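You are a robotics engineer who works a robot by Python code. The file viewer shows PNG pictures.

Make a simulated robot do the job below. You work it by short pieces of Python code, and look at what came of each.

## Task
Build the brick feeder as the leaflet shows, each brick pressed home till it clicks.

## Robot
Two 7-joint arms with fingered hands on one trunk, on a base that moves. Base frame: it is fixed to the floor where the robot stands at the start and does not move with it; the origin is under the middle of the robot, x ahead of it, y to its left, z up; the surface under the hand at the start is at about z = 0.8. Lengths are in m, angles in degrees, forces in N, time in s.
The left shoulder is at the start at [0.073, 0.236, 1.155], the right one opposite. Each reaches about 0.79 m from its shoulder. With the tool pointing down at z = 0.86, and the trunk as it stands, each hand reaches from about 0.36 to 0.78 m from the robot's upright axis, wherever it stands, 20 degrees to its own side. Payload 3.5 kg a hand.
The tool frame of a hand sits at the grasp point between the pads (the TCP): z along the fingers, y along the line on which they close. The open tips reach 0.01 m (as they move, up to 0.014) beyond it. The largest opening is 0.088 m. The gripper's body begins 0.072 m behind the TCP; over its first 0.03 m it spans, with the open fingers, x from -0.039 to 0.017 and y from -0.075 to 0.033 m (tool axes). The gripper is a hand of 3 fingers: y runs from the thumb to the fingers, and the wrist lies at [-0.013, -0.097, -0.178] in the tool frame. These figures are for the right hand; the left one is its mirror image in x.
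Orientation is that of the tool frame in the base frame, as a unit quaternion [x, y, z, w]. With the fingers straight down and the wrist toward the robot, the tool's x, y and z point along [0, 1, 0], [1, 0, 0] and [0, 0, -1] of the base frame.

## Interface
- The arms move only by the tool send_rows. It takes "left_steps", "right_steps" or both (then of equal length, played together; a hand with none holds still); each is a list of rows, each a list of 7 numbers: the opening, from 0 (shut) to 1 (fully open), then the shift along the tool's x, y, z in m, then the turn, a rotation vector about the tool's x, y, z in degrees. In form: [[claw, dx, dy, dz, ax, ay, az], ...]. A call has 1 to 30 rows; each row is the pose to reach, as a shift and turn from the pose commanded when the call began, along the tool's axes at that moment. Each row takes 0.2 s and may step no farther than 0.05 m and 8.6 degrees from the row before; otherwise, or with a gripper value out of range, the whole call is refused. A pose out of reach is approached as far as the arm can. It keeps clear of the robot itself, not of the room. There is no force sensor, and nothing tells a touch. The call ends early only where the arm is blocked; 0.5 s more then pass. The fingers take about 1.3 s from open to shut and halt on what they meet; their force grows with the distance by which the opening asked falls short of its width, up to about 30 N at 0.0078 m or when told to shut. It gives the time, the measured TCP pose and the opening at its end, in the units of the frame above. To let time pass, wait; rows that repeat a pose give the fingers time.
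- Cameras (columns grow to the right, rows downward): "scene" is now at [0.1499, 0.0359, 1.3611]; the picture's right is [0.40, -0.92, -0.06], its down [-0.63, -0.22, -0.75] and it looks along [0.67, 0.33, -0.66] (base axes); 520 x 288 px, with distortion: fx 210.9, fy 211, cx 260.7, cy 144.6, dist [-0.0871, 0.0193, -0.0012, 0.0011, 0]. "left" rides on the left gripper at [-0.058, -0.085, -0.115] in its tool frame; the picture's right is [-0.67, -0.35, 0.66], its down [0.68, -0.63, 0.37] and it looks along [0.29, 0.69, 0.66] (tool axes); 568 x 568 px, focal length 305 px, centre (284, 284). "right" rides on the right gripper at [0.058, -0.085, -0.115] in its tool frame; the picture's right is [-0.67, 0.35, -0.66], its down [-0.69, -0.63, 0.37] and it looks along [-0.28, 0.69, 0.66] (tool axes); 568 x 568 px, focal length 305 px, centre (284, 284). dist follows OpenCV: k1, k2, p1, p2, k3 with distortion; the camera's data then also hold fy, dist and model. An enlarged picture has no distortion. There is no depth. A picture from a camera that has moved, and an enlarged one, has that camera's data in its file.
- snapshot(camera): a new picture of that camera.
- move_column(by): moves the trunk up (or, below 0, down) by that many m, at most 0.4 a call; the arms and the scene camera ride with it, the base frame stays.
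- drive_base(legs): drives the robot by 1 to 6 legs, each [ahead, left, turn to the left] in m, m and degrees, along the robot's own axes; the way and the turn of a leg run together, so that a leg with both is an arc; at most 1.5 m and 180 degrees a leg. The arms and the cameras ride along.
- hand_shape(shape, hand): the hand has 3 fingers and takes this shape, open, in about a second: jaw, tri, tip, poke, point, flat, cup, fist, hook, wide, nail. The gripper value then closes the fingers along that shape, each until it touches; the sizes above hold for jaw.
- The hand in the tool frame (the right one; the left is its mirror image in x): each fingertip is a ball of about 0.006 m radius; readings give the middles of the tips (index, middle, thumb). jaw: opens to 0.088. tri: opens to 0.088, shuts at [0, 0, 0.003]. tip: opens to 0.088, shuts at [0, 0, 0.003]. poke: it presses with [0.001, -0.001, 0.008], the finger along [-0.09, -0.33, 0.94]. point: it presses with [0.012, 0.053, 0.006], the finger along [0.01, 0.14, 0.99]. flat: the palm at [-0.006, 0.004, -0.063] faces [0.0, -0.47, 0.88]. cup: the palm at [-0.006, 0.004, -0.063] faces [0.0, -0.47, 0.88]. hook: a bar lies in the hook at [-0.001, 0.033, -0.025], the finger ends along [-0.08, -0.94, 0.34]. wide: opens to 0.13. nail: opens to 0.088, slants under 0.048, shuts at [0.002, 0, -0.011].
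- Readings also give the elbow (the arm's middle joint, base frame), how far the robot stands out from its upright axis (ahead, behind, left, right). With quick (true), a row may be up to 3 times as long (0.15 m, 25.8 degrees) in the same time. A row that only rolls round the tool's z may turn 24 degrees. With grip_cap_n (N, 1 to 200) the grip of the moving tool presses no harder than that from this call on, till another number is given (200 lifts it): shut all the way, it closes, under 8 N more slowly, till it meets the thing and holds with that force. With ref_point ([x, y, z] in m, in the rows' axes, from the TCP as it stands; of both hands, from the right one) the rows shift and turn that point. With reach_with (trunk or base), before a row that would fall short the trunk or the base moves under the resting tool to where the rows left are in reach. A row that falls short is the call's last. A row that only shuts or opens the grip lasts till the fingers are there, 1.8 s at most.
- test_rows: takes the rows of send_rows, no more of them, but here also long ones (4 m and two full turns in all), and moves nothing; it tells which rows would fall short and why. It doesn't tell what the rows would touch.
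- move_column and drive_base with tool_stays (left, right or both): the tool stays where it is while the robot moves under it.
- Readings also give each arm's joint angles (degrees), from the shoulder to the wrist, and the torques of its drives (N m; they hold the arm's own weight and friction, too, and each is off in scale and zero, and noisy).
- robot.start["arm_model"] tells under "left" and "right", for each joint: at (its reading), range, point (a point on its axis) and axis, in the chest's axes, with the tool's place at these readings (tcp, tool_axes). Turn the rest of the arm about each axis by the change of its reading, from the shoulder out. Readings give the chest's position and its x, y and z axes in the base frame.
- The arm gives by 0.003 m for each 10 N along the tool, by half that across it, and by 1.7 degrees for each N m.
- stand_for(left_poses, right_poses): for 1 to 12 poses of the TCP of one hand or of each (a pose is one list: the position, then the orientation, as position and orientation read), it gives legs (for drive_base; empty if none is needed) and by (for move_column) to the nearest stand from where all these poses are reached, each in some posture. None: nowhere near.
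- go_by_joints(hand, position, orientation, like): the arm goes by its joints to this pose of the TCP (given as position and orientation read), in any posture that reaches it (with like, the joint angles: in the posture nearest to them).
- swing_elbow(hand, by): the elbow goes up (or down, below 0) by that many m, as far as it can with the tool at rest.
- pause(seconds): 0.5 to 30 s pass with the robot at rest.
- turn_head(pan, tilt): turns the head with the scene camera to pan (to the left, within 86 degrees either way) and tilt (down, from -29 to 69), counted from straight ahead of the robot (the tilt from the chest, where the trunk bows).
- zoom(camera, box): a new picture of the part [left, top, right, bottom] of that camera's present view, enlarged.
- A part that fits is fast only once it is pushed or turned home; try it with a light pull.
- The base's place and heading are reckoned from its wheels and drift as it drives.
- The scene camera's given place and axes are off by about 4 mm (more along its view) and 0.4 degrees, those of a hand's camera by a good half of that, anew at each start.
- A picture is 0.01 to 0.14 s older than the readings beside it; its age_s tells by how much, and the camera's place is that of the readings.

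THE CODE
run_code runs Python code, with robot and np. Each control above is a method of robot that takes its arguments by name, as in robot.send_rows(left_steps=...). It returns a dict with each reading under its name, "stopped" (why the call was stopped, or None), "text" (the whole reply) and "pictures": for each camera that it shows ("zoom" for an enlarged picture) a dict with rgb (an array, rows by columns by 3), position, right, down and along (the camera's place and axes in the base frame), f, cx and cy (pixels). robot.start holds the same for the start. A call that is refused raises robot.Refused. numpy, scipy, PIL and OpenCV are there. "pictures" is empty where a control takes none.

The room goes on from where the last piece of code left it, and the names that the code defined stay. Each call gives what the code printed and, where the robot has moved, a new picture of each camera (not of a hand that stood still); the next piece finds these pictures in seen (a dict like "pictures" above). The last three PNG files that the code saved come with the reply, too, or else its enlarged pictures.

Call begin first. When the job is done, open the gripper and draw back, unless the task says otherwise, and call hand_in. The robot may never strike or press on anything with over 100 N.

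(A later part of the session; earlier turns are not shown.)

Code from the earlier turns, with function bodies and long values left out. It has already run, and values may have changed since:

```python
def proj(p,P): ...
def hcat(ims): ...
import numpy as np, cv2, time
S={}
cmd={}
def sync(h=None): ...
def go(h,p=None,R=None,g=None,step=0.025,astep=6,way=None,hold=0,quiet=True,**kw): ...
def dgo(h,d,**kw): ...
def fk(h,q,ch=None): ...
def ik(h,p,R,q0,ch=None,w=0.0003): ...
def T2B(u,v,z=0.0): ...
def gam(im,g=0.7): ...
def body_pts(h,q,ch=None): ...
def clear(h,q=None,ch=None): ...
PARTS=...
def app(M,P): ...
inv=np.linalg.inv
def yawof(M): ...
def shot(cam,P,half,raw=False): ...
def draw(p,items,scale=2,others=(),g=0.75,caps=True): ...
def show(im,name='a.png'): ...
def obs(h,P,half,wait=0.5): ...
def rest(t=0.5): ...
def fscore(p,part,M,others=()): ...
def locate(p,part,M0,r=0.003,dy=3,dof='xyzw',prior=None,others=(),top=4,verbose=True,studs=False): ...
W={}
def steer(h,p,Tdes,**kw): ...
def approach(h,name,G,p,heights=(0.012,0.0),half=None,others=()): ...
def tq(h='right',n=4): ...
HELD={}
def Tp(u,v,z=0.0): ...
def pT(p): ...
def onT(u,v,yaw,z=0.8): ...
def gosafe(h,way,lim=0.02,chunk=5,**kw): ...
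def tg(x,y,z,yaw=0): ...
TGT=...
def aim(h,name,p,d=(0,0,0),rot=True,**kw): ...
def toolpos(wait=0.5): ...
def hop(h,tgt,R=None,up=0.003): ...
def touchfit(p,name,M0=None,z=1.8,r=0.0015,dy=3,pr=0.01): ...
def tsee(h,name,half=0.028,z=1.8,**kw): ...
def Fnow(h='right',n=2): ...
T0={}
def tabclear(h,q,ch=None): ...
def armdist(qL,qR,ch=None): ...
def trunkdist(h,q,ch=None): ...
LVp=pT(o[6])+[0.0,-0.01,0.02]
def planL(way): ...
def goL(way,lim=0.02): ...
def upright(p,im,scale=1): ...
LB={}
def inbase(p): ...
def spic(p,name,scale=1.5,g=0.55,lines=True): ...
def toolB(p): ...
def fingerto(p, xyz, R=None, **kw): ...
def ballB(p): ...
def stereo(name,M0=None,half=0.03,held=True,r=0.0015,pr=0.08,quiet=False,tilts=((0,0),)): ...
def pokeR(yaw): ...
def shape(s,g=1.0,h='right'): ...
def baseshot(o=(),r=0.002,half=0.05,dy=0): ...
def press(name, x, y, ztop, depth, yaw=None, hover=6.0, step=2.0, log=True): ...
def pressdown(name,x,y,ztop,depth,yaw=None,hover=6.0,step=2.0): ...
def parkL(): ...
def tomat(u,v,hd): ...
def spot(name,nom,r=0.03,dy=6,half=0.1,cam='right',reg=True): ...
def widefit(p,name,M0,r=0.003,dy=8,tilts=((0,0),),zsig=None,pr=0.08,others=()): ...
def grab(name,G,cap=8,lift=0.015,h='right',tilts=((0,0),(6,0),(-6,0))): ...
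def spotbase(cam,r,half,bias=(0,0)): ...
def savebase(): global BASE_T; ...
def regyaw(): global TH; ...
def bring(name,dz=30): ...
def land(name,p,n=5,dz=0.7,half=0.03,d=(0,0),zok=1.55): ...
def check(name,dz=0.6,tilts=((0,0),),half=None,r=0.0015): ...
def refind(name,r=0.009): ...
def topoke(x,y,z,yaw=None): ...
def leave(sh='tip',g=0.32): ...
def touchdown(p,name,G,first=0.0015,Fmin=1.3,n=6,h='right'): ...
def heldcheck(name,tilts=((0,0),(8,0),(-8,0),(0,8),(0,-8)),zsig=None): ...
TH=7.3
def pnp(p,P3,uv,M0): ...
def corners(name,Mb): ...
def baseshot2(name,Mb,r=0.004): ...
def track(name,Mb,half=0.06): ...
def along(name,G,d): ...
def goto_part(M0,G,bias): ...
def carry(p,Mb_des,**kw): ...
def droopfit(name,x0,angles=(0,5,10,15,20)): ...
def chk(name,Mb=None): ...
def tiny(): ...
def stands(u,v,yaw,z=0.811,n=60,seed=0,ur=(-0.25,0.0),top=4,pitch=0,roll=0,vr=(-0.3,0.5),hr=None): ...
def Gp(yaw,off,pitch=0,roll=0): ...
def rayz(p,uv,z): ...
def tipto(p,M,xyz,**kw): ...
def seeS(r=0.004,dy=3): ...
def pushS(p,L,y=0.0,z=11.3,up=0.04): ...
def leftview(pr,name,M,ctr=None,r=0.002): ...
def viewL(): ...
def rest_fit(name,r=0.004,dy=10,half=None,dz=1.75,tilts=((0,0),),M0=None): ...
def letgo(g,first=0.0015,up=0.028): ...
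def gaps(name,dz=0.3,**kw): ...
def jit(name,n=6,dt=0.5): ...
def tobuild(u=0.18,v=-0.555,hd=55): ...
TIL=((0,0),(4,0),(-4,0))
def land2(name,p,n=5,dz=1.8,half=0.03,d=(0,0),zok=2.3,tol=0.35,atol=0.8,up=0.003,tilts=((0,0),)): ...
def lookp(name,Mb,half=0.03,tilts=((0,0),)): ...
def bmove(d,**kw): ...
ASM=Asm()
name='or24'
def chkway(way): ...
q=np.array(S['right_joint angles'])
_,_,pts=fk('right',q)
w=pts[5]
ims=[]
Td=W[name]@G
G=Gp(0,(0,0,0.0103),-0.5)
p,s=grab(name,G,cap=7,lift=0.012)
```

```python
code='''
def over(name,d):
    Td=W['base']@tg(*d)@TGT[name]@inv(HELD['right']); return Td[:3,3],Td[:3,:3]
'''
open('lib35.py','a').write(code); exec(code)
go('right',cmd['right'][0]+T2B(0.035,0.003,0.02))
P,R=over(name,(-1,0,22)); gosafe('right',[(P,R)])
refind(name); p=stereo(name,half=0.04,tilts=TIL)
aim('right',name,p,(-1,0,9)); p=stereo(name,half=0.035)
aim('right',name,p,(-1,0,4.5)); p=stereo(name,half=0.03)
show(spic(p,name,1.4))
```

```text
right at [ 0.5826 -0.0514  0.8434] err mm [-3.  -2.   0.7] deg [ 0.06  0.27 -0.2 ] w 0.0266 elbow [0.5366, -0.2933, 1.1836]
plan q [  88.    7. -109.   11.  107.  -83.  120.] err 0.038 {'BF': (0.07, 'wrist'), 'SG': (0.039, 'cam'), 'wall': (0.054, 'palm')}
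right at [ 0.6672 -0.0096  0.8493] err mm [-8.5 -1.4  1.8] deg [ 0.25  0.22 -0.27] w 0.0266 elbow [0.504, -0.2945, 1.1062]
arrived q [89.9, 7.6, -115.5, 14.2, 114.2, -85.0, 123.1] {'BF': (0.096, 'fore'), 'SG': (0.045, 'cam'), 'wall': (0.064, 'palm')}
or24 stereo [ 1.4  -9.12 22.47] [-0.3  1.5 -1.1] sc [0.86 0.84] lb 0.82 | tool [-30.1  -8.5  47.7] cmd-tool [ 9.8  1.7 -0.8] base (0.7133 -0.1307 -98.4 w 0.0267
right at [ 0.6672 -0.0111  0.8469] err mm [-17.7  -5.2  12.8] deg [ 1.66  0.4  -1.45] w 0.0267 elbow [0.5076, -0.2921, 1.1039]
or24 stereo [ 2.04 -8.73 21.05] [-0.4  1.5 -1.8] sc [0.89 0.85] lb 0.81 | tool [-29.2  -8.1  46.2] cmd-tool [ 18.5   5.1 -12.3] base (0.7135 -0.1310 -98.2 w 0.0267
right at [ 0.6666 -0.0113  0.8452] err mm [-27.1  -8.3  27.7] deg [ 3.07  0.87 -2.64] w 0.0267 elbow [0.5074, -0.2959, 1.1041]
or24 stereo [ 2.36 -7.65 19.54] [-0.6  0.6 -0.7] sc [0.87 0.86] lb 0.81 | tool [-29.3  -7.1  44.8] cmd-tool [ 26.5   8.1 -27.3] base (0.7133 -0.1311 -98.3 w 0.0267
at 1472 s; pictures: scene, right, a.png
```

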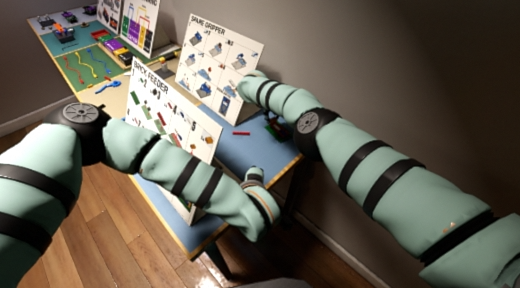

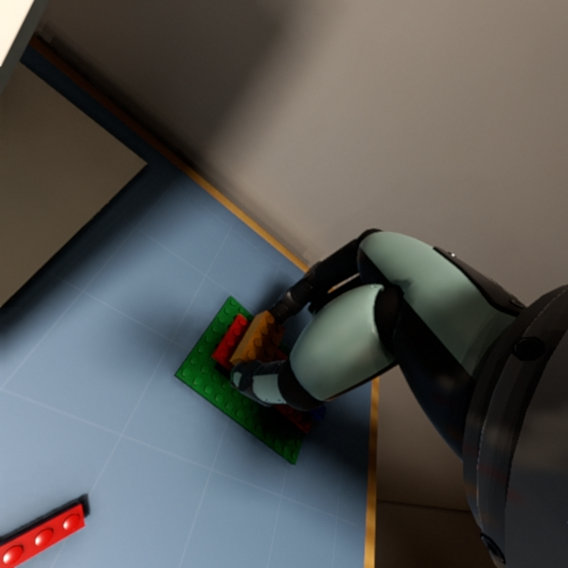

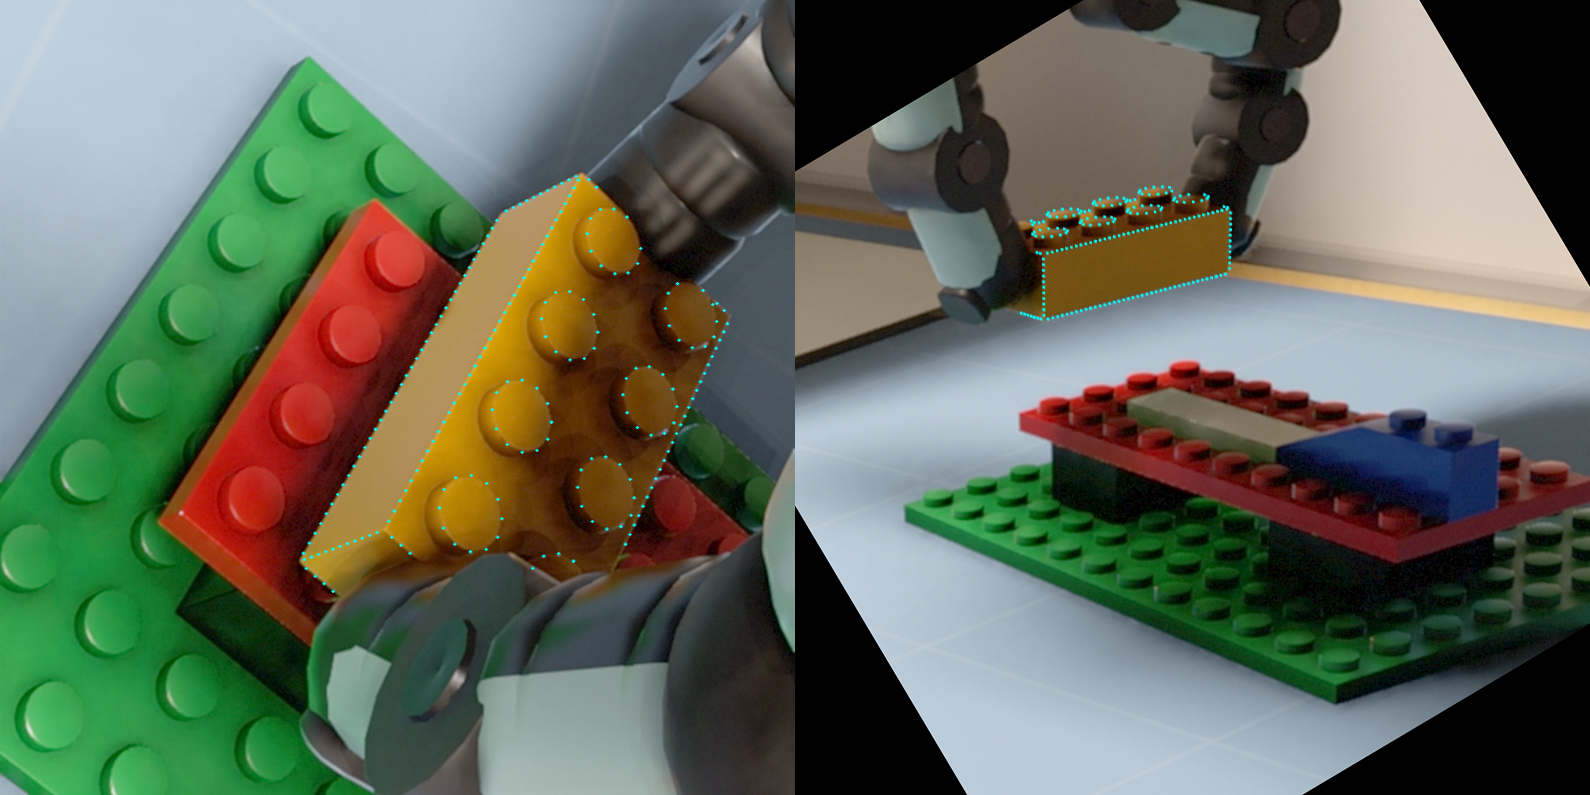

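```python
rest(); sync('right')
go('right',cmd['right'][0]+T2B(-0.02,-0.02,0.012))
Mm=onT(0.635,-0.17,-8); Td=Mm@inv(HELD['right'])
chkway([(Td[:3,3]+[0,0,0.04],Td[:3,:3]),(Td[:3,3],None)])
gosafe('right',[(Td[:3,3]+[0,0,0.05],Td[:3,:3]),(Td[:3,3]+[0,0,0.006],None)])
p,s=heldcheck(name,tilts=((0,0),))
T0['right']=tq()
for i in range(6):
    dgo('right',[0,0,-0.0025 if i==0 else -0.0013]); F=Fnow(n=1); print(S['right_position'],F)
    if F[2]<-0.9: break
p,s=heldcheck(name,tilts=((0,0),)); show(draw(p,[(PARTS[name],W[name])],1))
```

```text
right at [ 0.6494 -0.0371  0.8572] err mm [ 0.7 -4.  -0.1] deg [ 0.15 -0.33  0.08] w 0.0267 elbow [0.5616, -0.3051, 1.1713]
armdist 0.024 margin 13 [  99.   22. -124.   67.  107.  -82.  159.]
plan q [  99.   22. -124.   67.  107.  -82.  159.] err 0.0 {'BF': (0.047, 'wrist'), 'SG': (0.103, 'cam'), 'wall': (0.11, 'palm')}
plan q [ 100.   22. -123.   68.  107.  -83.  159.] err 0.0 {'BF': (0.045, 'wrist'), 'SG': (0.105, 'cam'), 'wall': (0.11, 'palm')}
right at [ 0.599  -0.0908  0.8152] err mm [-0.5 -3.3 -0.1] deg [-0.44  0.08 -0.22] w 0.0267 elbow [0.5695, -0.3053, 1.1809]
arrived q [100.3, 23.2, -122.5, 70.0, 106.9, -84.1, 160.8] {'BF': (0.058, 'wrist'), 'SG': (0.127, 'cam'), 'wall': (0.14, 'palm')}
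held sc 0.84 T(0.6339 -0.1734 0.8064) yawT -8.17 pitch -0.24 roll -0.77 w 0.0267
right at [ 0.5982 -0.0906  0.8121] err mm [-1.3 -3.1 -0.7] deg [-0.36 -0.   -0.22] w 0.0269 elbow [0.5672, -0.3077, 1.18]
[0.5982, -0.0906, 0.8122] [ 0.2 -0.  -0.2]
[0.5989, -0.0901, 0.8117] [ 0.1  0.2 -0.1]
[0.5989, -0.0903, 0.8104] [0.1 0.2 0.1]
right at [ 0.5995 -0.0915  0.8101] err mm [ 0.  -4.   1.2] deg [-0.28 -0.08 -0.22] w 0.0269 elbow [0.5676, -0.3095, 1.1768]
[0.5995, -0.0916, 0.8101] [ 0.2 -0.4 -3.1]
held sc 0.86 T(0.6348 -0.1742 0.8009) yawT -7.59 pitch 0.13 roll -1.42 w 0.027
at 1482 s; pictures: scene, right, a.png
```

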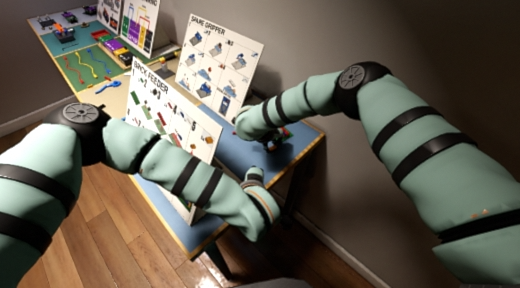

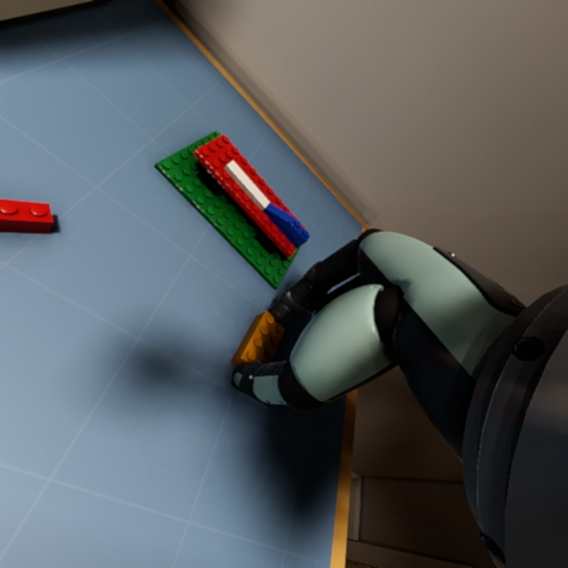

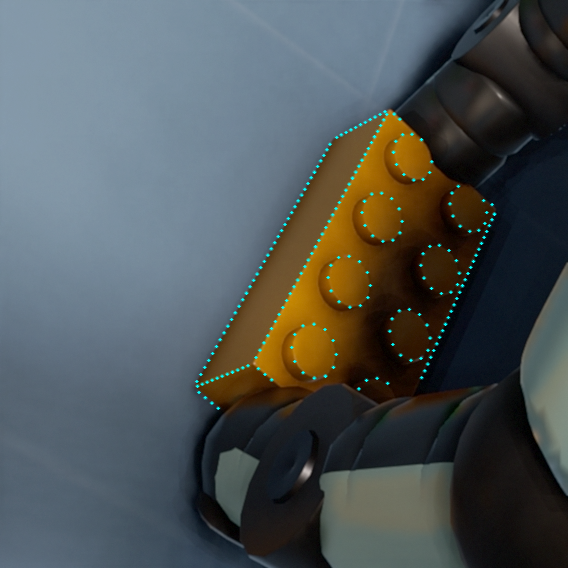

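```python
letgo(0.46,up=0.006)
p=obs('right',W[name][:3,3],0.035); W[name]=locate(p,PARTS[name],onT(*pT(W[name][:3,3])[:2],yawof(W[name])-TH),r=0.003,dy=2,top=3)
q=np.array(S['right_joint angles']); ql=np.array(S['left_joint angles'])
for ro in (0,8,14,18):
    G=Gp(0,(0,0,0.0103),-0.5,ro); Td=W[name]@G; q1,e=ik('right',Td[:3,3],Td[:3,:3],q)
    Tb=W['base']@TGT[name]@G; q2,e2=ik('right',Tb[:3,3],Tb[:3,:3],[98,20,-125,45,115,-75,140])
    A=body_pts('left',ql); B=body_pts('right',q1); dd=min((np.linalg.norm(a[0]-b[0])-a[1]-b[1],a[2],b[2]) for a in A for b in B)
    print(ro,dd,clear('right',q1),'| build',np.round(q2),round(e2,3),clear('right',q2))
tiny()
```

```text
right at [ 0.5988 -0.0909  0.8152] err mm [-0.7 -3.4  0.3] deg [-0.36 -0.   -0.22] w 0.0399 elbow [0.568, -0.3073, 1.181]
or24 T(0.6349 -0.1743 0.8000) yawT -7.88 pitch 0.00 roll 0.00 {'n': 227, 'inl': 213, 'rms': 0.65, 'sig': array([0.19, 0.14, 0.26, 0.19])} [0.89, 0.89, 0.89]
0 (np.float64(0.019167612074056886), 'fing', 'wrist') {'BF': (0.064, 'wrist'), 'SG': (0.124, 'cam'), 'wall': (0.138, 'palm')} | build [  86.    7. -114.   11.  108.  -78.  120.] 0.06 {'BF': (0.099, 'fore'), 'SG': (0.036, 'cam'), 'wall': (0.056, 'palm')}
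8 (np.float64(-0.0012986275164205974), 'fing', 'wrist') {'BF': (0.062, 'wrist'), 'SG': (0.14, 'cam'), 'wall': (0.139, 'fing')} | build [  92.   14. -126.   32.  111.  -71.  134.] 0.0 {'BF': (0.117, 'fore'), 'SG': (0.041, 'cam'), 'wall': (0.056, 'fing')}
14 (np.float64(-0.006455076126752127), 'fing', 'wrist') {'BF': (0.065, 'wrist'), 'SG': (0.146, 'cam'), 'wall': (0.138, 'palm')} | build [  96.   18. -129.   44.  104.  -63.  145.] 0.0 {'BF': (0.126, 'fore'), 'SG': (0.053, 'cam'), 'wall': (0.056, 'fing')}
18 (np.float64(-0.003707228004931701), 'fing', 'wrist') {'BF': (0.069, 'wrist'), 'SG': (0.146, 'cam'), 'wall': (0.136, 'palm')} | build [  97.   20. -130.   50.   98.  -60.  153.] 0.0 {'BF': (0.13, 'wrist'), 'SG': (0.061, 'cam'), 'wall': (0.056, 'fing')}
at 1484 s; pictures: scene, right, t.png
```

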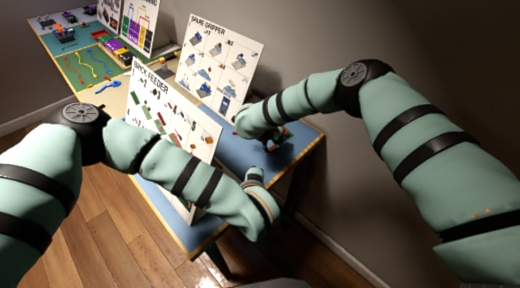

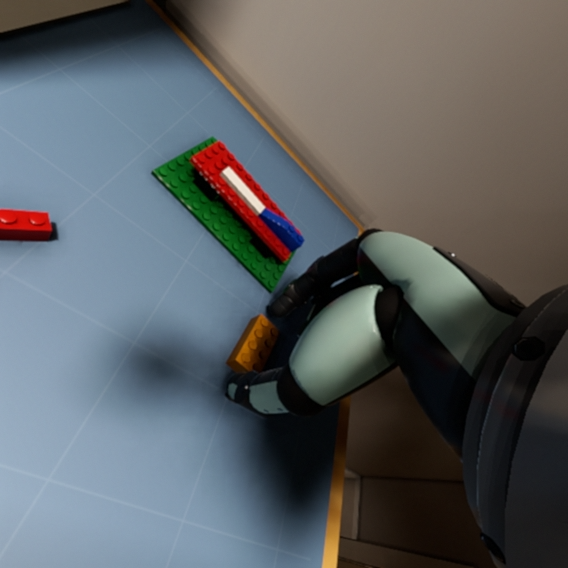

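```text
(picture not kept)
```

```python
rest(); sync('left')
ok=goL([(Tp(0.42,-0.30,0.868),None)],lim=0.012); print(ok)
G=Gp(0,(0,0,0.0103),-0.5,14); Td=W[name]@G
if ok and chkway([(Td[:3,3]+[0,0,0.005],Td[:3,:3])])>0.015:
    p=approach('right',name,G,p,heights=(0.005,0.0),half=0.035)
    print(np.round(app(inv(W[name])@p['tool'],p['tips'][[0,2]])*1000,1).tolist())
    show(draw(p,[(PARTS[name],W[name])],1.0))
```

```text
ikerr 0.000 leaf 0.090 table 0.076 arm 0.046 trunk -0.012 margin 13 [  96.   12. -104.  120.   76. -123.  159.]
left at [ 0.3952 -0.2375  0.8668] err mm [-3.1  0.9 -1.2] deg [ 0.01  0.02 -0.15] w 0.0806 elbow [0.2098, -0.118, 1.1461]
left arrived [95.4, 12.3, -103.5, 120.8, 76.7, -125.6, 160.3] [0.103 0.083 0.073]
True
armdist 0.046 margin 0 [ 113.   15. -147.   80.  103.  -53.  172.]
plan q [ 113.   15. -147.   80.  103.  -53.  172.] err 0.046 {'BF': (0.063, 'wrist'), 'SG': (0.148, 'cam'), 'wall': (0.138, 'palm')}
right at [ 0.5995 -0.0924  0.815 ] err mm [-0.  -4.4 -0.2] deg [-0.1  -0.15 -0.14] w 0.04 elbow [0.5381, -0.4238, 0.9307]
or24 T(0.6352 -0.1746 0.8001) yawT -7.68 pitch 0.00 roll 0.00 {'n': 228, 'inl': 209, 'rms': 0.55, 'sig': array([0.18, 0.06, 0.27, 0.16])} [0.87, 0.87, 0.87]
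  dz 0.005 err mm [-0.39 -0.67  4.63] deg [ 0.2  -0.16 -0.  ] {'BF': (0.058, 'wrist'), 'wall': (0.142, 'fing')}
right at [ 0.601  -0.0914  0.8108] err mm [ 1.  -4.   0.2] deg [-0.07 -0.32 -0.15] w 0.04 elbow [0.5405, -0.4241, 0.9287]
or24 T(0.6353 -0.1736 0.7997) yawT -7.67 pitch 0.00 roll 0.00 {'n': 224, 'inl': 201, 'rms': 0.58, 'sig': array([0.19, 0.06, 0.28, 0.17])} [0.88, 0.88, 0.88]
  dz 0.0 err mm [ 0.82 -0.11  0.27] deg [ 0.29 -0.18 -0.01] {'BF': (0.06, 'wrist'), 'wall': (0.141, 'fing')}
[[26.5, 0.3, 7.1], [-26.1, 0.9, 8.6]]
at 1490 s; pictures: scene, right, left, a.png
```

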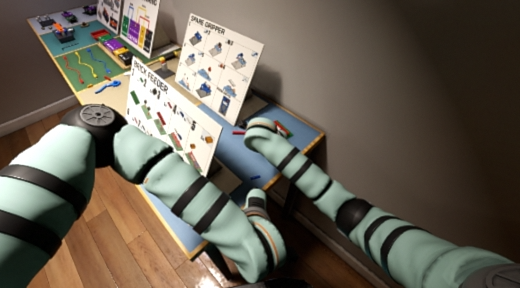

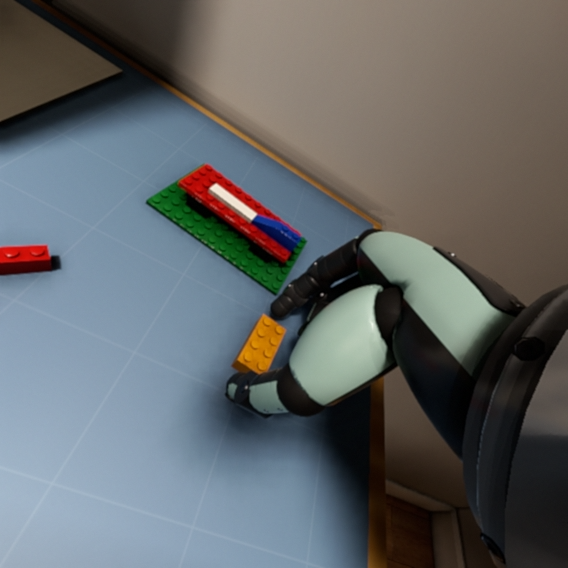

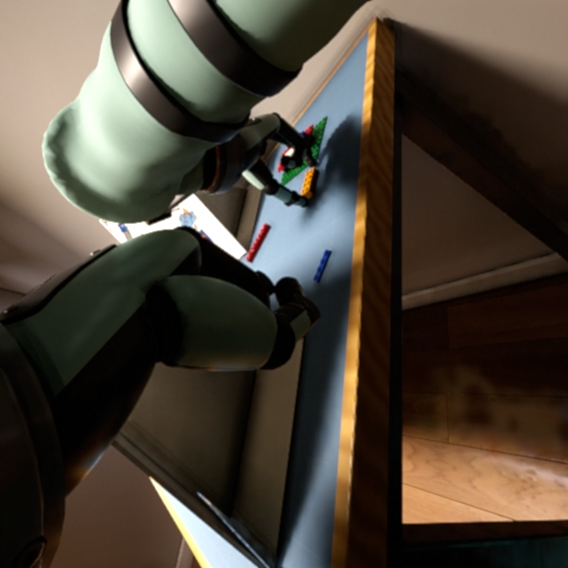

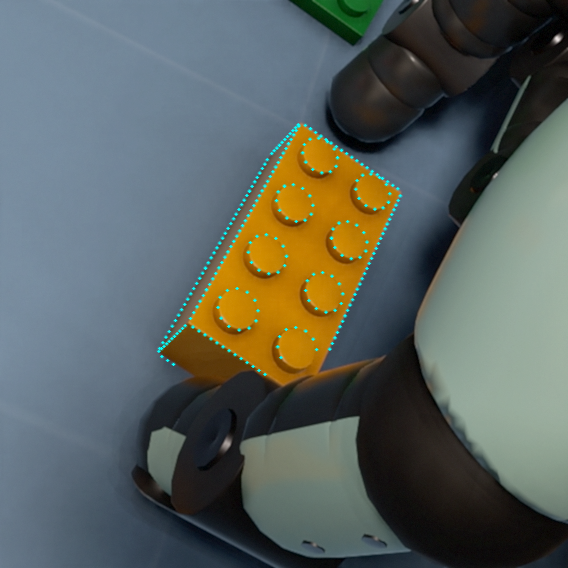

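```python
print(S['right_joint angles'])
dgo('right',[0,0,-0.001])
p,s=grab(name,G,cap=7,lift=0.015)
P,R=over(name,(-1,0,22)); way=[(cmd['right'][0]+[0,0,0.025],None),(P,R)]
if s>0.6 and chkway(way)>0.015: print(gosafe('right',way))
```

```text
[42.4, 12.0, -28.8, 82.7, 30.3, -122.6, 141.5]
closed w 0.0269 sc 0.87 mm [-1.13 -0.41 -0.27] deg [ 0.86 -0.25 -0.13] tips in part [[19.0, 1.3, 8.0], [-22.4, 1.5, 8.5]]
right at [ 0.5997 -0.0906  0.8245] err mm [-0.3 -3.2 -0.1] deg [-0.07 -0.32 -0.15] w 0.0284 elbow [0.5377, -0.4237, 0.931]
lifted w 0.0284 sc 0.85 mm [-0.94 -0.76 -0.22] deg [ 0.48 -0.06  0.54]
armdist 0.031 margin 32 [ 66.  13. -29.  45.  31. -99. 129.]
plan q [ 66.  13. -29.  45.  31. -99. 129.] err 0.0 {'BF': (0.047, 'wrist'), 'wall': (0.056, 'palm'), 'SG': (0.057, 'cam')}
plan q [ 66.  13. -29.  45.  31. -99. 129.] err 0.0 {'BF': (0.047, 'wrist'), 'wall': (0.056, 'palm'), 'SG': (0.057, 'cam')}
right at [ 0.6602 -0.028   0.8491] err mm [-0.2 -5.   0.4] deg [-0.1  -0.44 -0.26] w 0.0276 elbow [0.5535, -0.3658, 0.9979]
right at [ 0.6761 -0.0103  0.8476] err mm [ 0.6 -3.4 -0.9] deg [-0.19 -0.33 -0.01] w 0.0281 elbow [0.5557, -0.3504, 1.0204]
arrived q [63.8, 13.0, -28.1, 49.1, 30.1, -102.2, 129.4] {'BF': (0.104, 'wrist'), 'SG': (0.063, 'cam'), 'wall': (0.059, 'palm')}
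True
at 1496 s; pictures: scene, right, a.png
```

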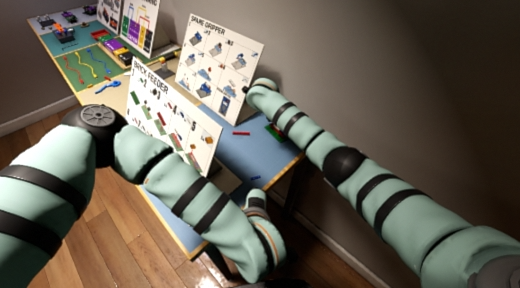

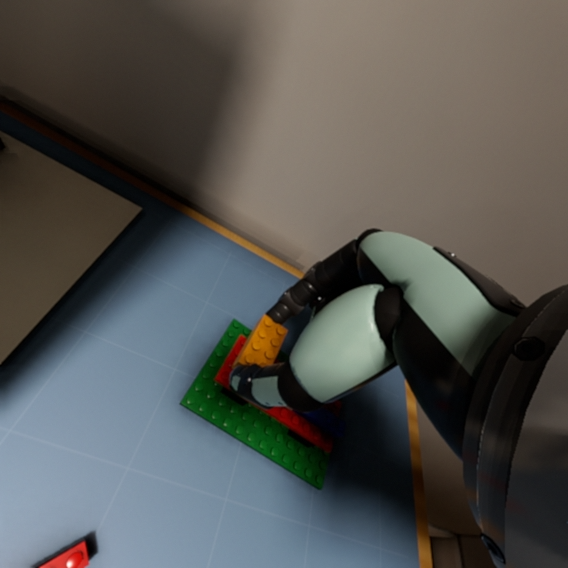

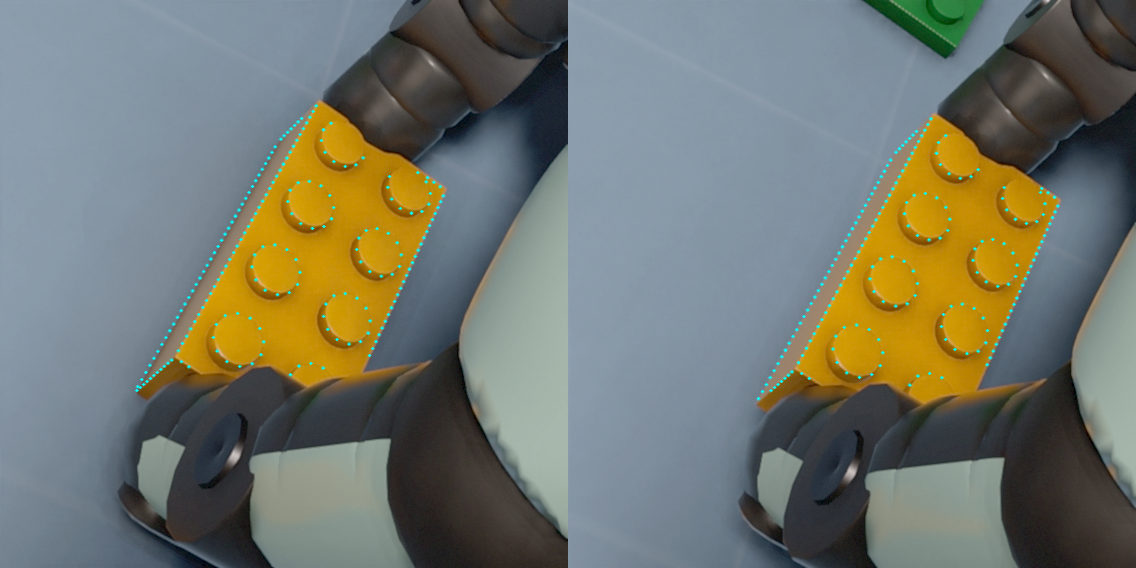

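```python
goL([(Tp(*LVp),None)],lim=0.012); LB['wide']=True
refind(name); p=stereo(name,half=0.04,tilts=TIL)
aim('right',name,p,(-1,0,9)); p=stereo(name,half=0.035)
aim('right',name,p,(-1,0,4.5)); p=stereo(name,half=0.03)
show(spic(p,name,1.4))
```

```text
ikerr 0.000 leaf 0.074 table 0.060 arm 0.064 trunk 0.016 margin 21 [  94.   16. -103.  111.   66. -110.  144.]
left arrived [93.5, 16.4, -101.9, 112.5, 66.7, -112.4, 144.2] [0.076 0.062 0.065]
or24 stereo [ 1.88 -0.82 22.22] [ 0.4  0.  -0.5] sc [0.87 0.91] lb 0.84 | tool [-30.9   0.7  47.7] cmd-tool [0.7 3.  0.7] base (0.7130 -0.1312 -98.3 w 0.0285
right at [ 0.6756 -0.0079  0.8357] err mm [-0.9 -3.8  0.4] deg [-0.25 -0.13 -0.4 ] w 0.0285 elbow [0.5497, -0.3473, 1.0223]
or24 stereo [-0.73 -0.34  9.27] [-0.2 -0.3 -0.1] sc [0.89 0.94] lb 0.83 | tool [-33.5   1.   34.9] cmd-tool [ 1.   3.8 -0. ] base (0.7132 -0.1317 -98.3 w 0.0285
right at [ 0.6766 -0.008   0.8307] err mm [-0.2 -4.2  0.2] deg [-0.26 -0.14 -0.38] w 0.0285 elbow [0.5482, -0.3463, 1.0177]
or24 stereo [-0.48 -0.58  4.85] [-0.  -0.2 -0.1] sc [0.89 0.93] lb 0.82 | tool [-33.2   1.   30. ] cmd-tool [1.  4.4 0.2] base (0.7135 -0.1318 -98.3 w 0.0285
at 1501 s; pictures: scene, right, left, a.png
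```

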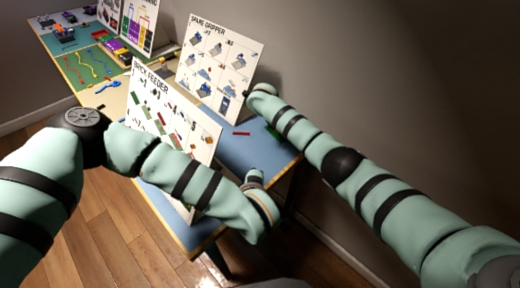

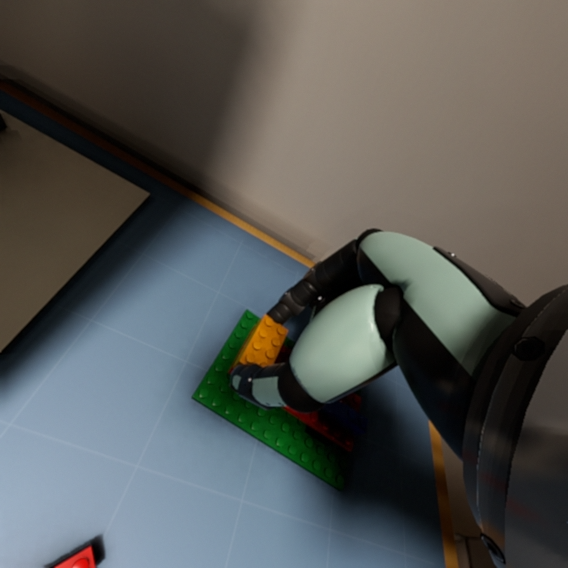

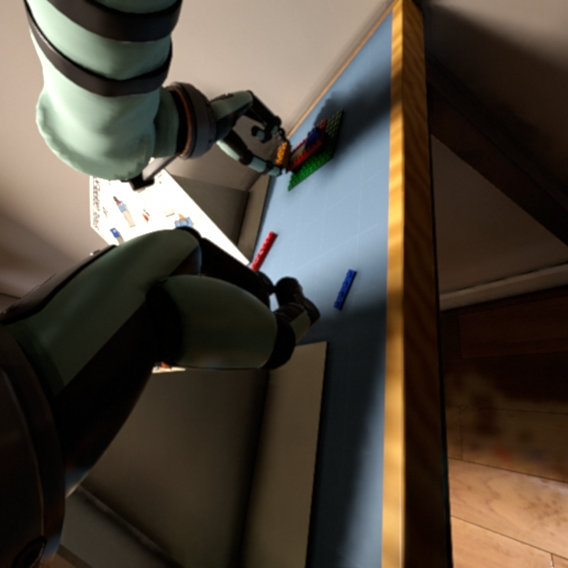

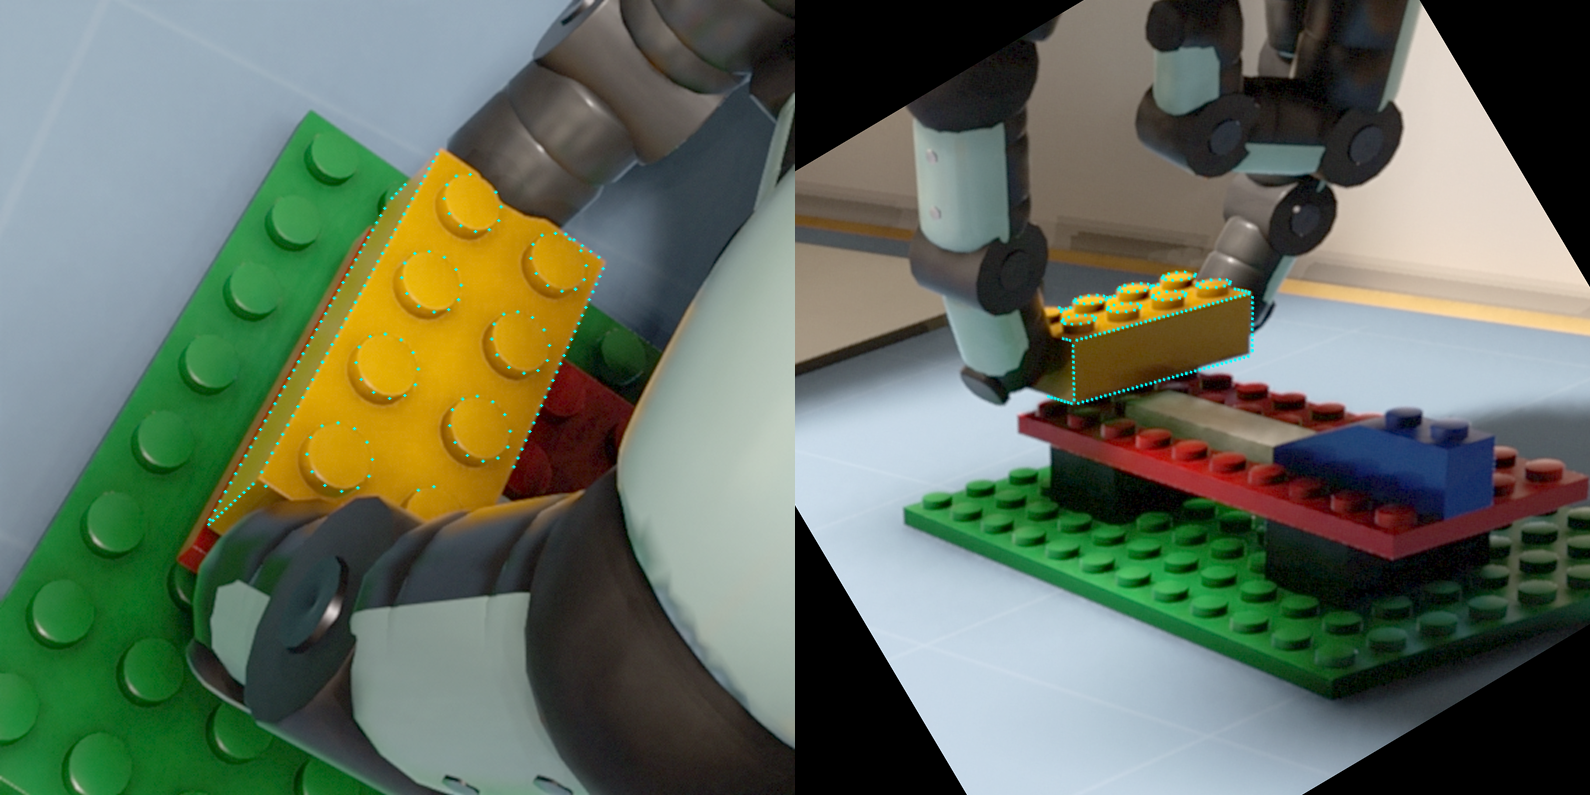

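```python
T0['right']=tq()
p,ok=land2(name,p,d=(-0.15,0),dz=1.0,zok=1.6,n=5,tol=0.4); print(ok)
if ok:
    letgo(0.43,first=0.001); p=rest_fit(name,dz=1.4,r=0.002,dy=3)
show(spic(p,name,1.4))
```

```text
right at [ 0.6769 -0.0077  0.8286] err mm [-0.5 -3.5  1.9] deg [-0.18 -0.09 -0.21] w 0.0285 elbow [0.5503, -0.3454, 1.0192]
or24 stereo [-0.44  0.43  1.78] [-0.1  0.3 -0.1] sc [0.86 0.88] lb 0.82 | tool [-33.2   1.8  27.4] cmd-tool [ 0.   3.5 -1.3] base (0.7143 -0.1313 -98.3 w 0.0285
     F [-0.1 -0.2  0.1]
right at [ 0.6757 -0.008   0.8275] err mm [-1.3 -3.6  1.4] deg [-0.1  -0.15 -0.38] w 0.0287 elbow [0.5489, -0.3462, 1.0194]
or24 stereo [0.04 0.02 1.45] [-0.1  0.1  0.1] sc [0.88 0.88] lb 0.79 | tool [-32.7   1.2  26.4] cmd-tool [ 1.   4.3 -0.6] base (0.7134 -0.1317 -98.4 w 0.0287
     F [-0.1 -0.4 -1.8]
True
right at [ 0.6771 -0.0095  0.855 ] err mm [ 0.1 -5.1  0.9] deg [-0.18 -0.07 -0.37] w 0.0375 elbow [0.5623, -0.3492, 1.0226]
or24 stereo [0.06 0.04 1.45] [-0.1  0.1 -0.1] sc [0.86 0.89] lb 0.85 | tool [-31.6   1.3  53.6] cmd-tool [ 0.   4.4 -0.1] base (0.7146 -0.1309 -98.3 w 0.0373
at 1511 s; pictures: scene, right, a.png
```

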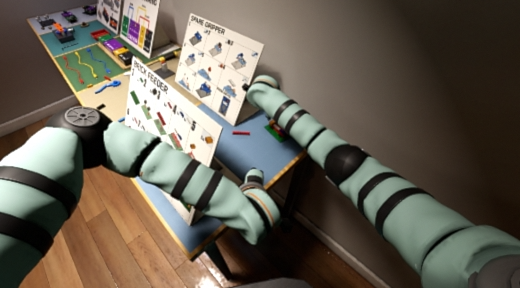

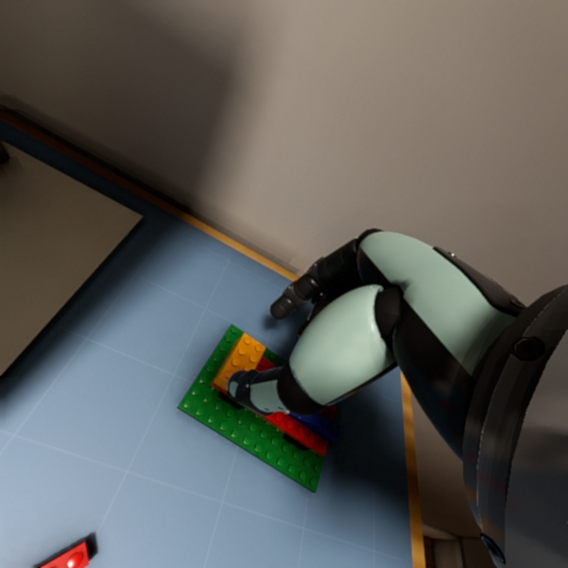

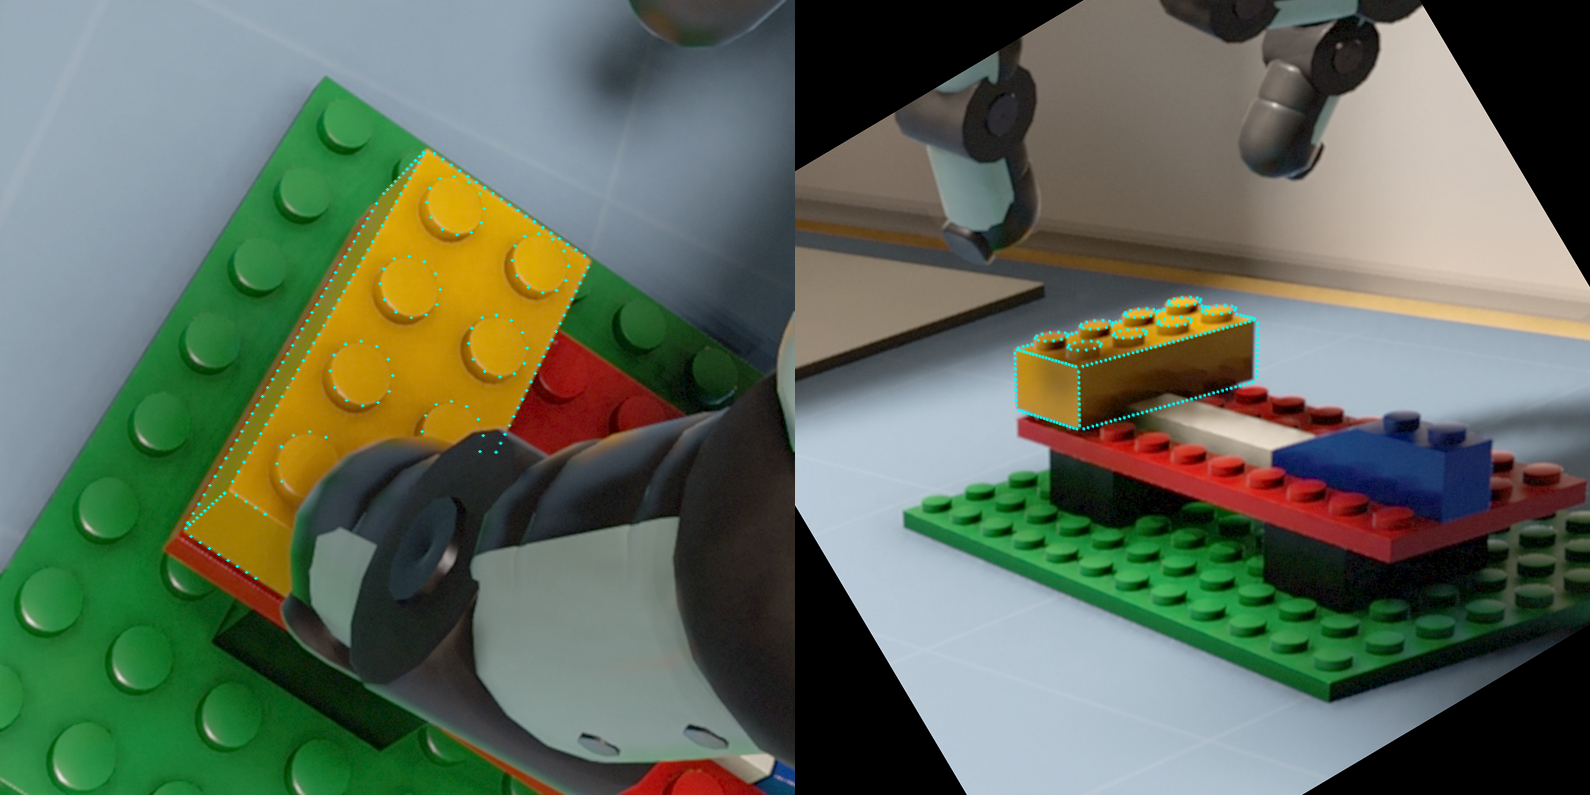

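```python
go('right',cmd['right'][0]+T2B(-0.01,-0.02,0.025))
R=pokeR(yawof(W['base'])+180); chkway([(app(W['base'],np.array([-0.03,0,0.06])),R)])
ok=topoke(-31,0,58)
if ok:
    press(name,-31.5,0,27.8,6)
    press(name,-31.5,0,27.5,16)
    dgo('right',[0,0,0.012])
    p=gaps(name); show(spic(p,name,1.3))
```

```text
right at [ 0.6697 -0.0298  0.8795] err mm [ 0.6 -4.5  0.4] deg [-0.02 -0.09 -0.2 ] w 0.0373 elbow [0.567, -0.364, 1.0033]
armdist 0.081 margin 43 [ 57.  41. -48.  65.  77. -33.   8.]
plan q [ 57.  41. -48.  65.  77. -33.   8.] err 0.0 {'BF': (0.117, 'wrist'), 'SG': (0.08, 'palm'), 'wall': (0.031, 'wrist')}
plan q [ 57.  41. -48.  64.  77. -32.   8.] err 0.0 {'BF': (0.117, 'wrist'), 'SG': (0.08, 'palm'), 'wall': (0.031, 'wrist')}
right at [ 0.669  -0.0252  0.8726] err mm [-2.3 -5.2  0.3] deg [-0.15 -0.26  0.12] w 0.0002 elbow [0.6178, -0.4148, 0.9969]
right at [ 0.6722 -0.0181  0.8652] err mm [-1.3 -3.4 -0.2] deg [-0.23 -0.23  0.14] w 0.0002 elbow [0.6553, -0.4487, 1.0146]
right at [ 0.6742 -0.0139  0.8584] err mm [-1.5 -4.5 -0.2] deg [-0.29 -0.21 -0.09] w 0.0002 elbow [0.68, -0.4448, 1.0688]
arrived q [62.9, 47.0, -62.6, 68.1, 76.4, -24.5, 16.8] {'BF': (0.128, 'wrist'), 'SG': (0.084, 'palm'), 'wall': (0.034, 'wrist')}
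right at [ 0.6769 -0.0096  0.8436] err mm [-1.  -3.7  1. ] deg [-0.32 -0.09  0.12] w 0.0002 elbow [0.6749, -0.4383, 1.0602]
right at [ 0.6736 -0.0094  0.8347] err mm [-3.9 -3.3  4.2] deg [ 0.14 -0.21  0.08] w 0.0002 elbow [0.6693, -0.4351, 1.0537]
press (-31.5, 0) depth 6 F [ 1.3 -1.5 -9.3] tip [1.5 2.5 3.3] sb 0.88
right at [ 0.6764 -0.0108  0.8422] err mm [-1.1 -4.7 -0.3] deg [-0.08 -0.09  0.11] w 0.0002 elbow [0.6756, -0.4378, 1.0583]
right at [ 0.6777 -0.0071  0.843 ] err mm [-0.8 -3.6  0.4] deg [-0.1  -0.04  0.2 ] w 0.0002 elbow [0.6731, -0.4374, 1.0583]
right at [ 0.677  -0.0049  0.8197] err mm [-1.3 -2.9 -1.1] deg [-0.1  -0.04  0.2 ] w 0.0002 elbow [0.6663, -0.4325, 1.0465]
press (-31.5, 0) depth 16 F [-0.6  1.  -0.4] tip [2.8 0.9 2.7] sb 0.72
right at [ 0.6768 -0.0068  0.8417] err mm [-1.5 -4.8 -1.1] deg [-0.1  -0.04  0.2 ] w 0.0002 elbow [0.6711, -0.4337, 1.0561]
right at [ 0.6774 -0.0067  0.8531] err mm [-0.9 -4.7 -1.7] deg [-0.1  -0.04  0.2 ] w 0.0002 elbow [0.6771, -0.4375, 1.066]
refind score 0.48 T(0.7137 -0.1302 0.8001) yawT -98.17 pitch 0.00 roll 0.00
or24 stereo [ 0.6  -3.22 -1.89] [-1.5 -0.9  9.5] sc [0.06 0.34] lb 0.56 | tool [-33.8   0.6  53.5] cmd-tool [0.9 5.1 1.3] base (0.7157 -0.1316 -98.1 w 0.0002
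   gaps [-1.4 -2.2 -1.6 -2.4] at [[-21, -18], [-26, 14], [-37, -20], [-42, 11]]
at 1531 s; pictures: scene, right, a.png
```

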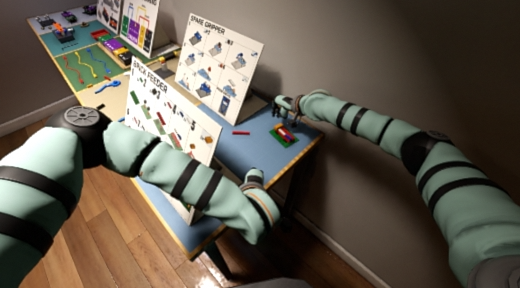

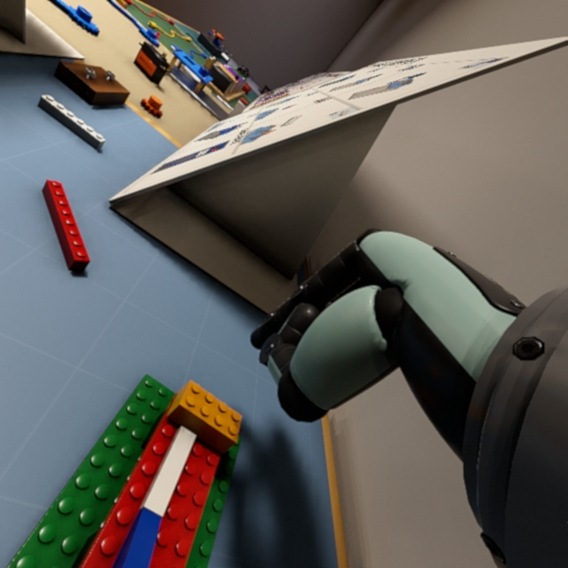

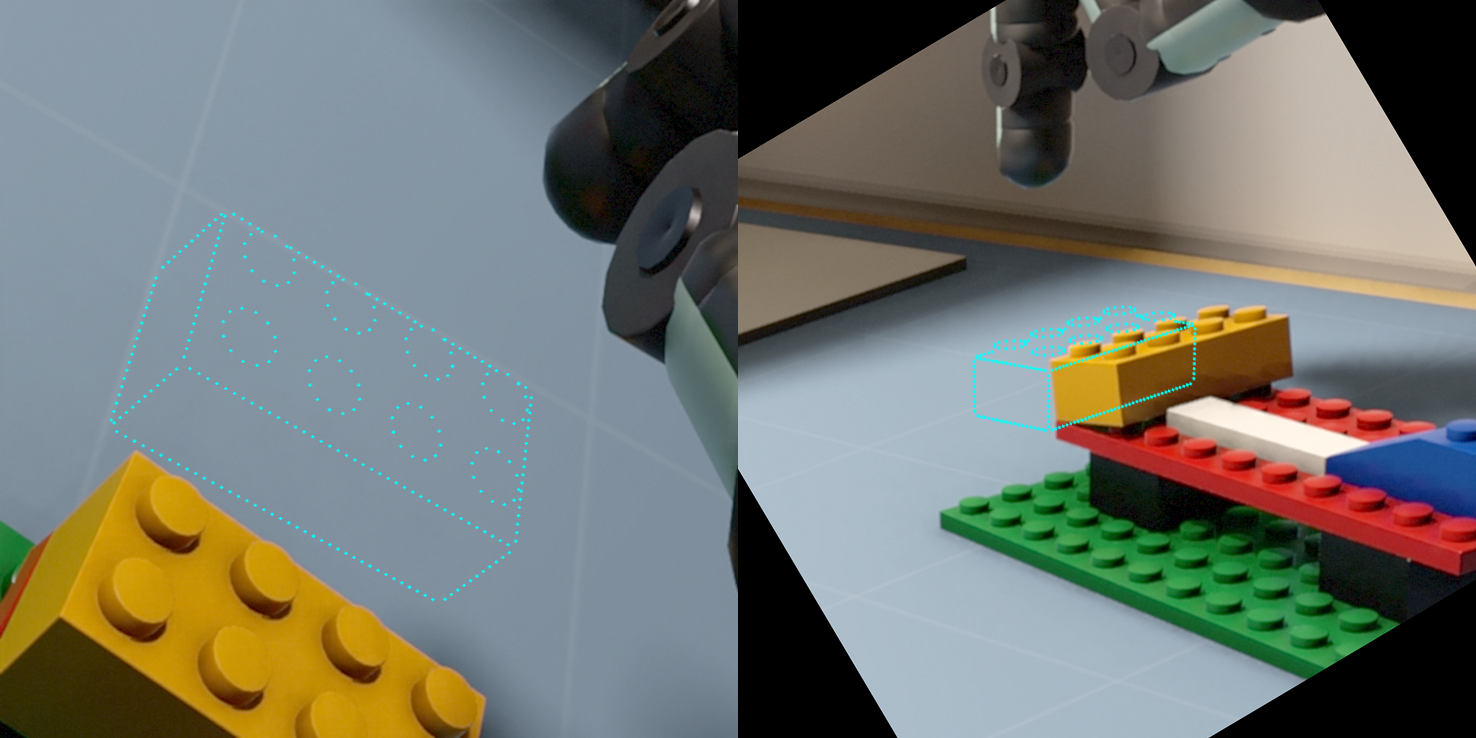

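```python
M0=W['base']@tg(28,0,0)
p=obs('right',M0[:3,3],0.08); o=[]
M=locate(p,ASM,M0,r=0.02,dy=6,prior=dict(z=0.001),top=6); print(fscore(p,ASM,M)); W['base']=M
show(draw(p,[(ASM,M)],1.3))
```

```text
asm T(0.7094 -0.1621 0.8004) yawT -97.69 pitch 0.00 roll 0.00 {'n': 1326, 'inl': 1044, 'rms': 0.78, 'sig': array([0.07, 0.12, 0.2 , 0.09])} [0.84, 0.84, 0.84, 0.84, 0.71, 0.72]
0.8433106311475802
at 1531 s; pictures: scene, a.png
```

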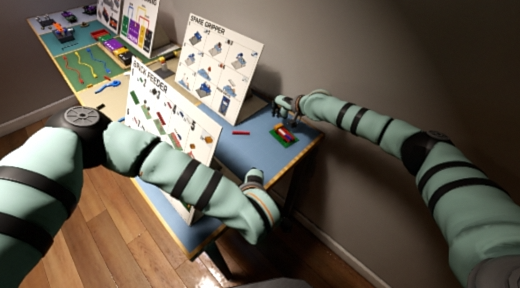

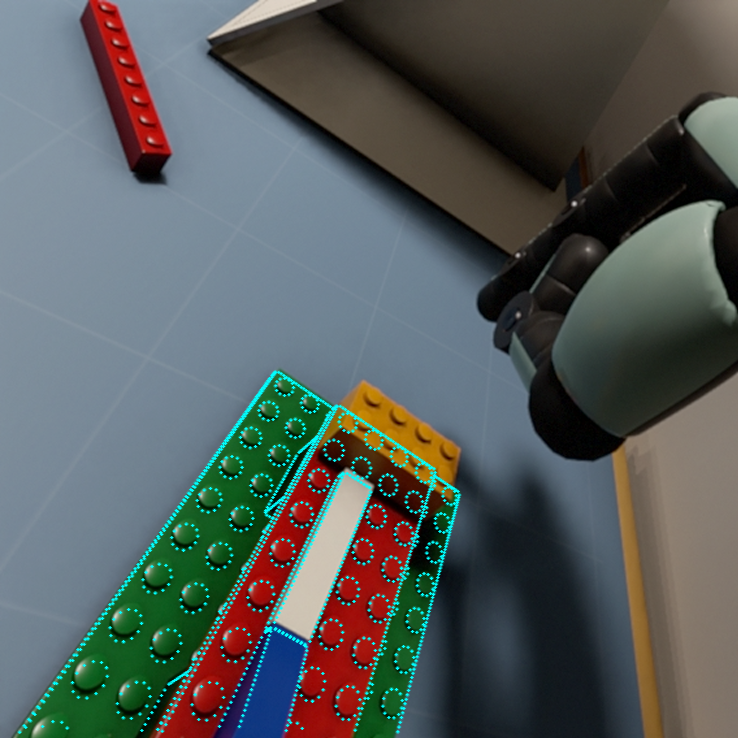

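```python
go('right',app(W['base'],np.array([-0.03,0,0.058])),step=0.015)
LB['wide']=True; refind(name)
p=stereo(name,M0=W['base']@tg(0,0,1.5)@TGT[name],held=False,half=0.035,tilts=((0,0),(0,-5),(0,-10),(4,-8),(-4,-8)))
print(corners(name,p['Mb'])[[0,1,4,5]])
show(spic(p,name,1.4),'b.png'); show(hcat([draw(p,[(ASM,p['B'])],1.3),upright(LB['last'],draw(LB['last'],[(ASM,LB['last']['B'])],1.3))]))
```

```text
right at [ 0.6724 -0.0456  0.8585] err mm [-0.9 -3.7  0.1] deg [-0.11 -0.13  0.07] w 0.0002 elbow [0.6954, -0.479, 1.0613]
or24 stereo [0.01 0.09 1.16] [-0.2 -9.2  0.1] sc [0.92 0.98] lb 0.89 | tool [-25.7  -0.5  57.1] cmd-tool [0.9 3.6 0.4] base (0.7089 -0.1613 -98.2 w 0.0002
[[-24.2 -15.8  18.5]
 [-24.2  16.   18.3]
 [-39.8 -15.8  16. ]
 [-39.8  16.   15.8]]
at 1533 s; pictures: scene, right, b.png, a.png
```

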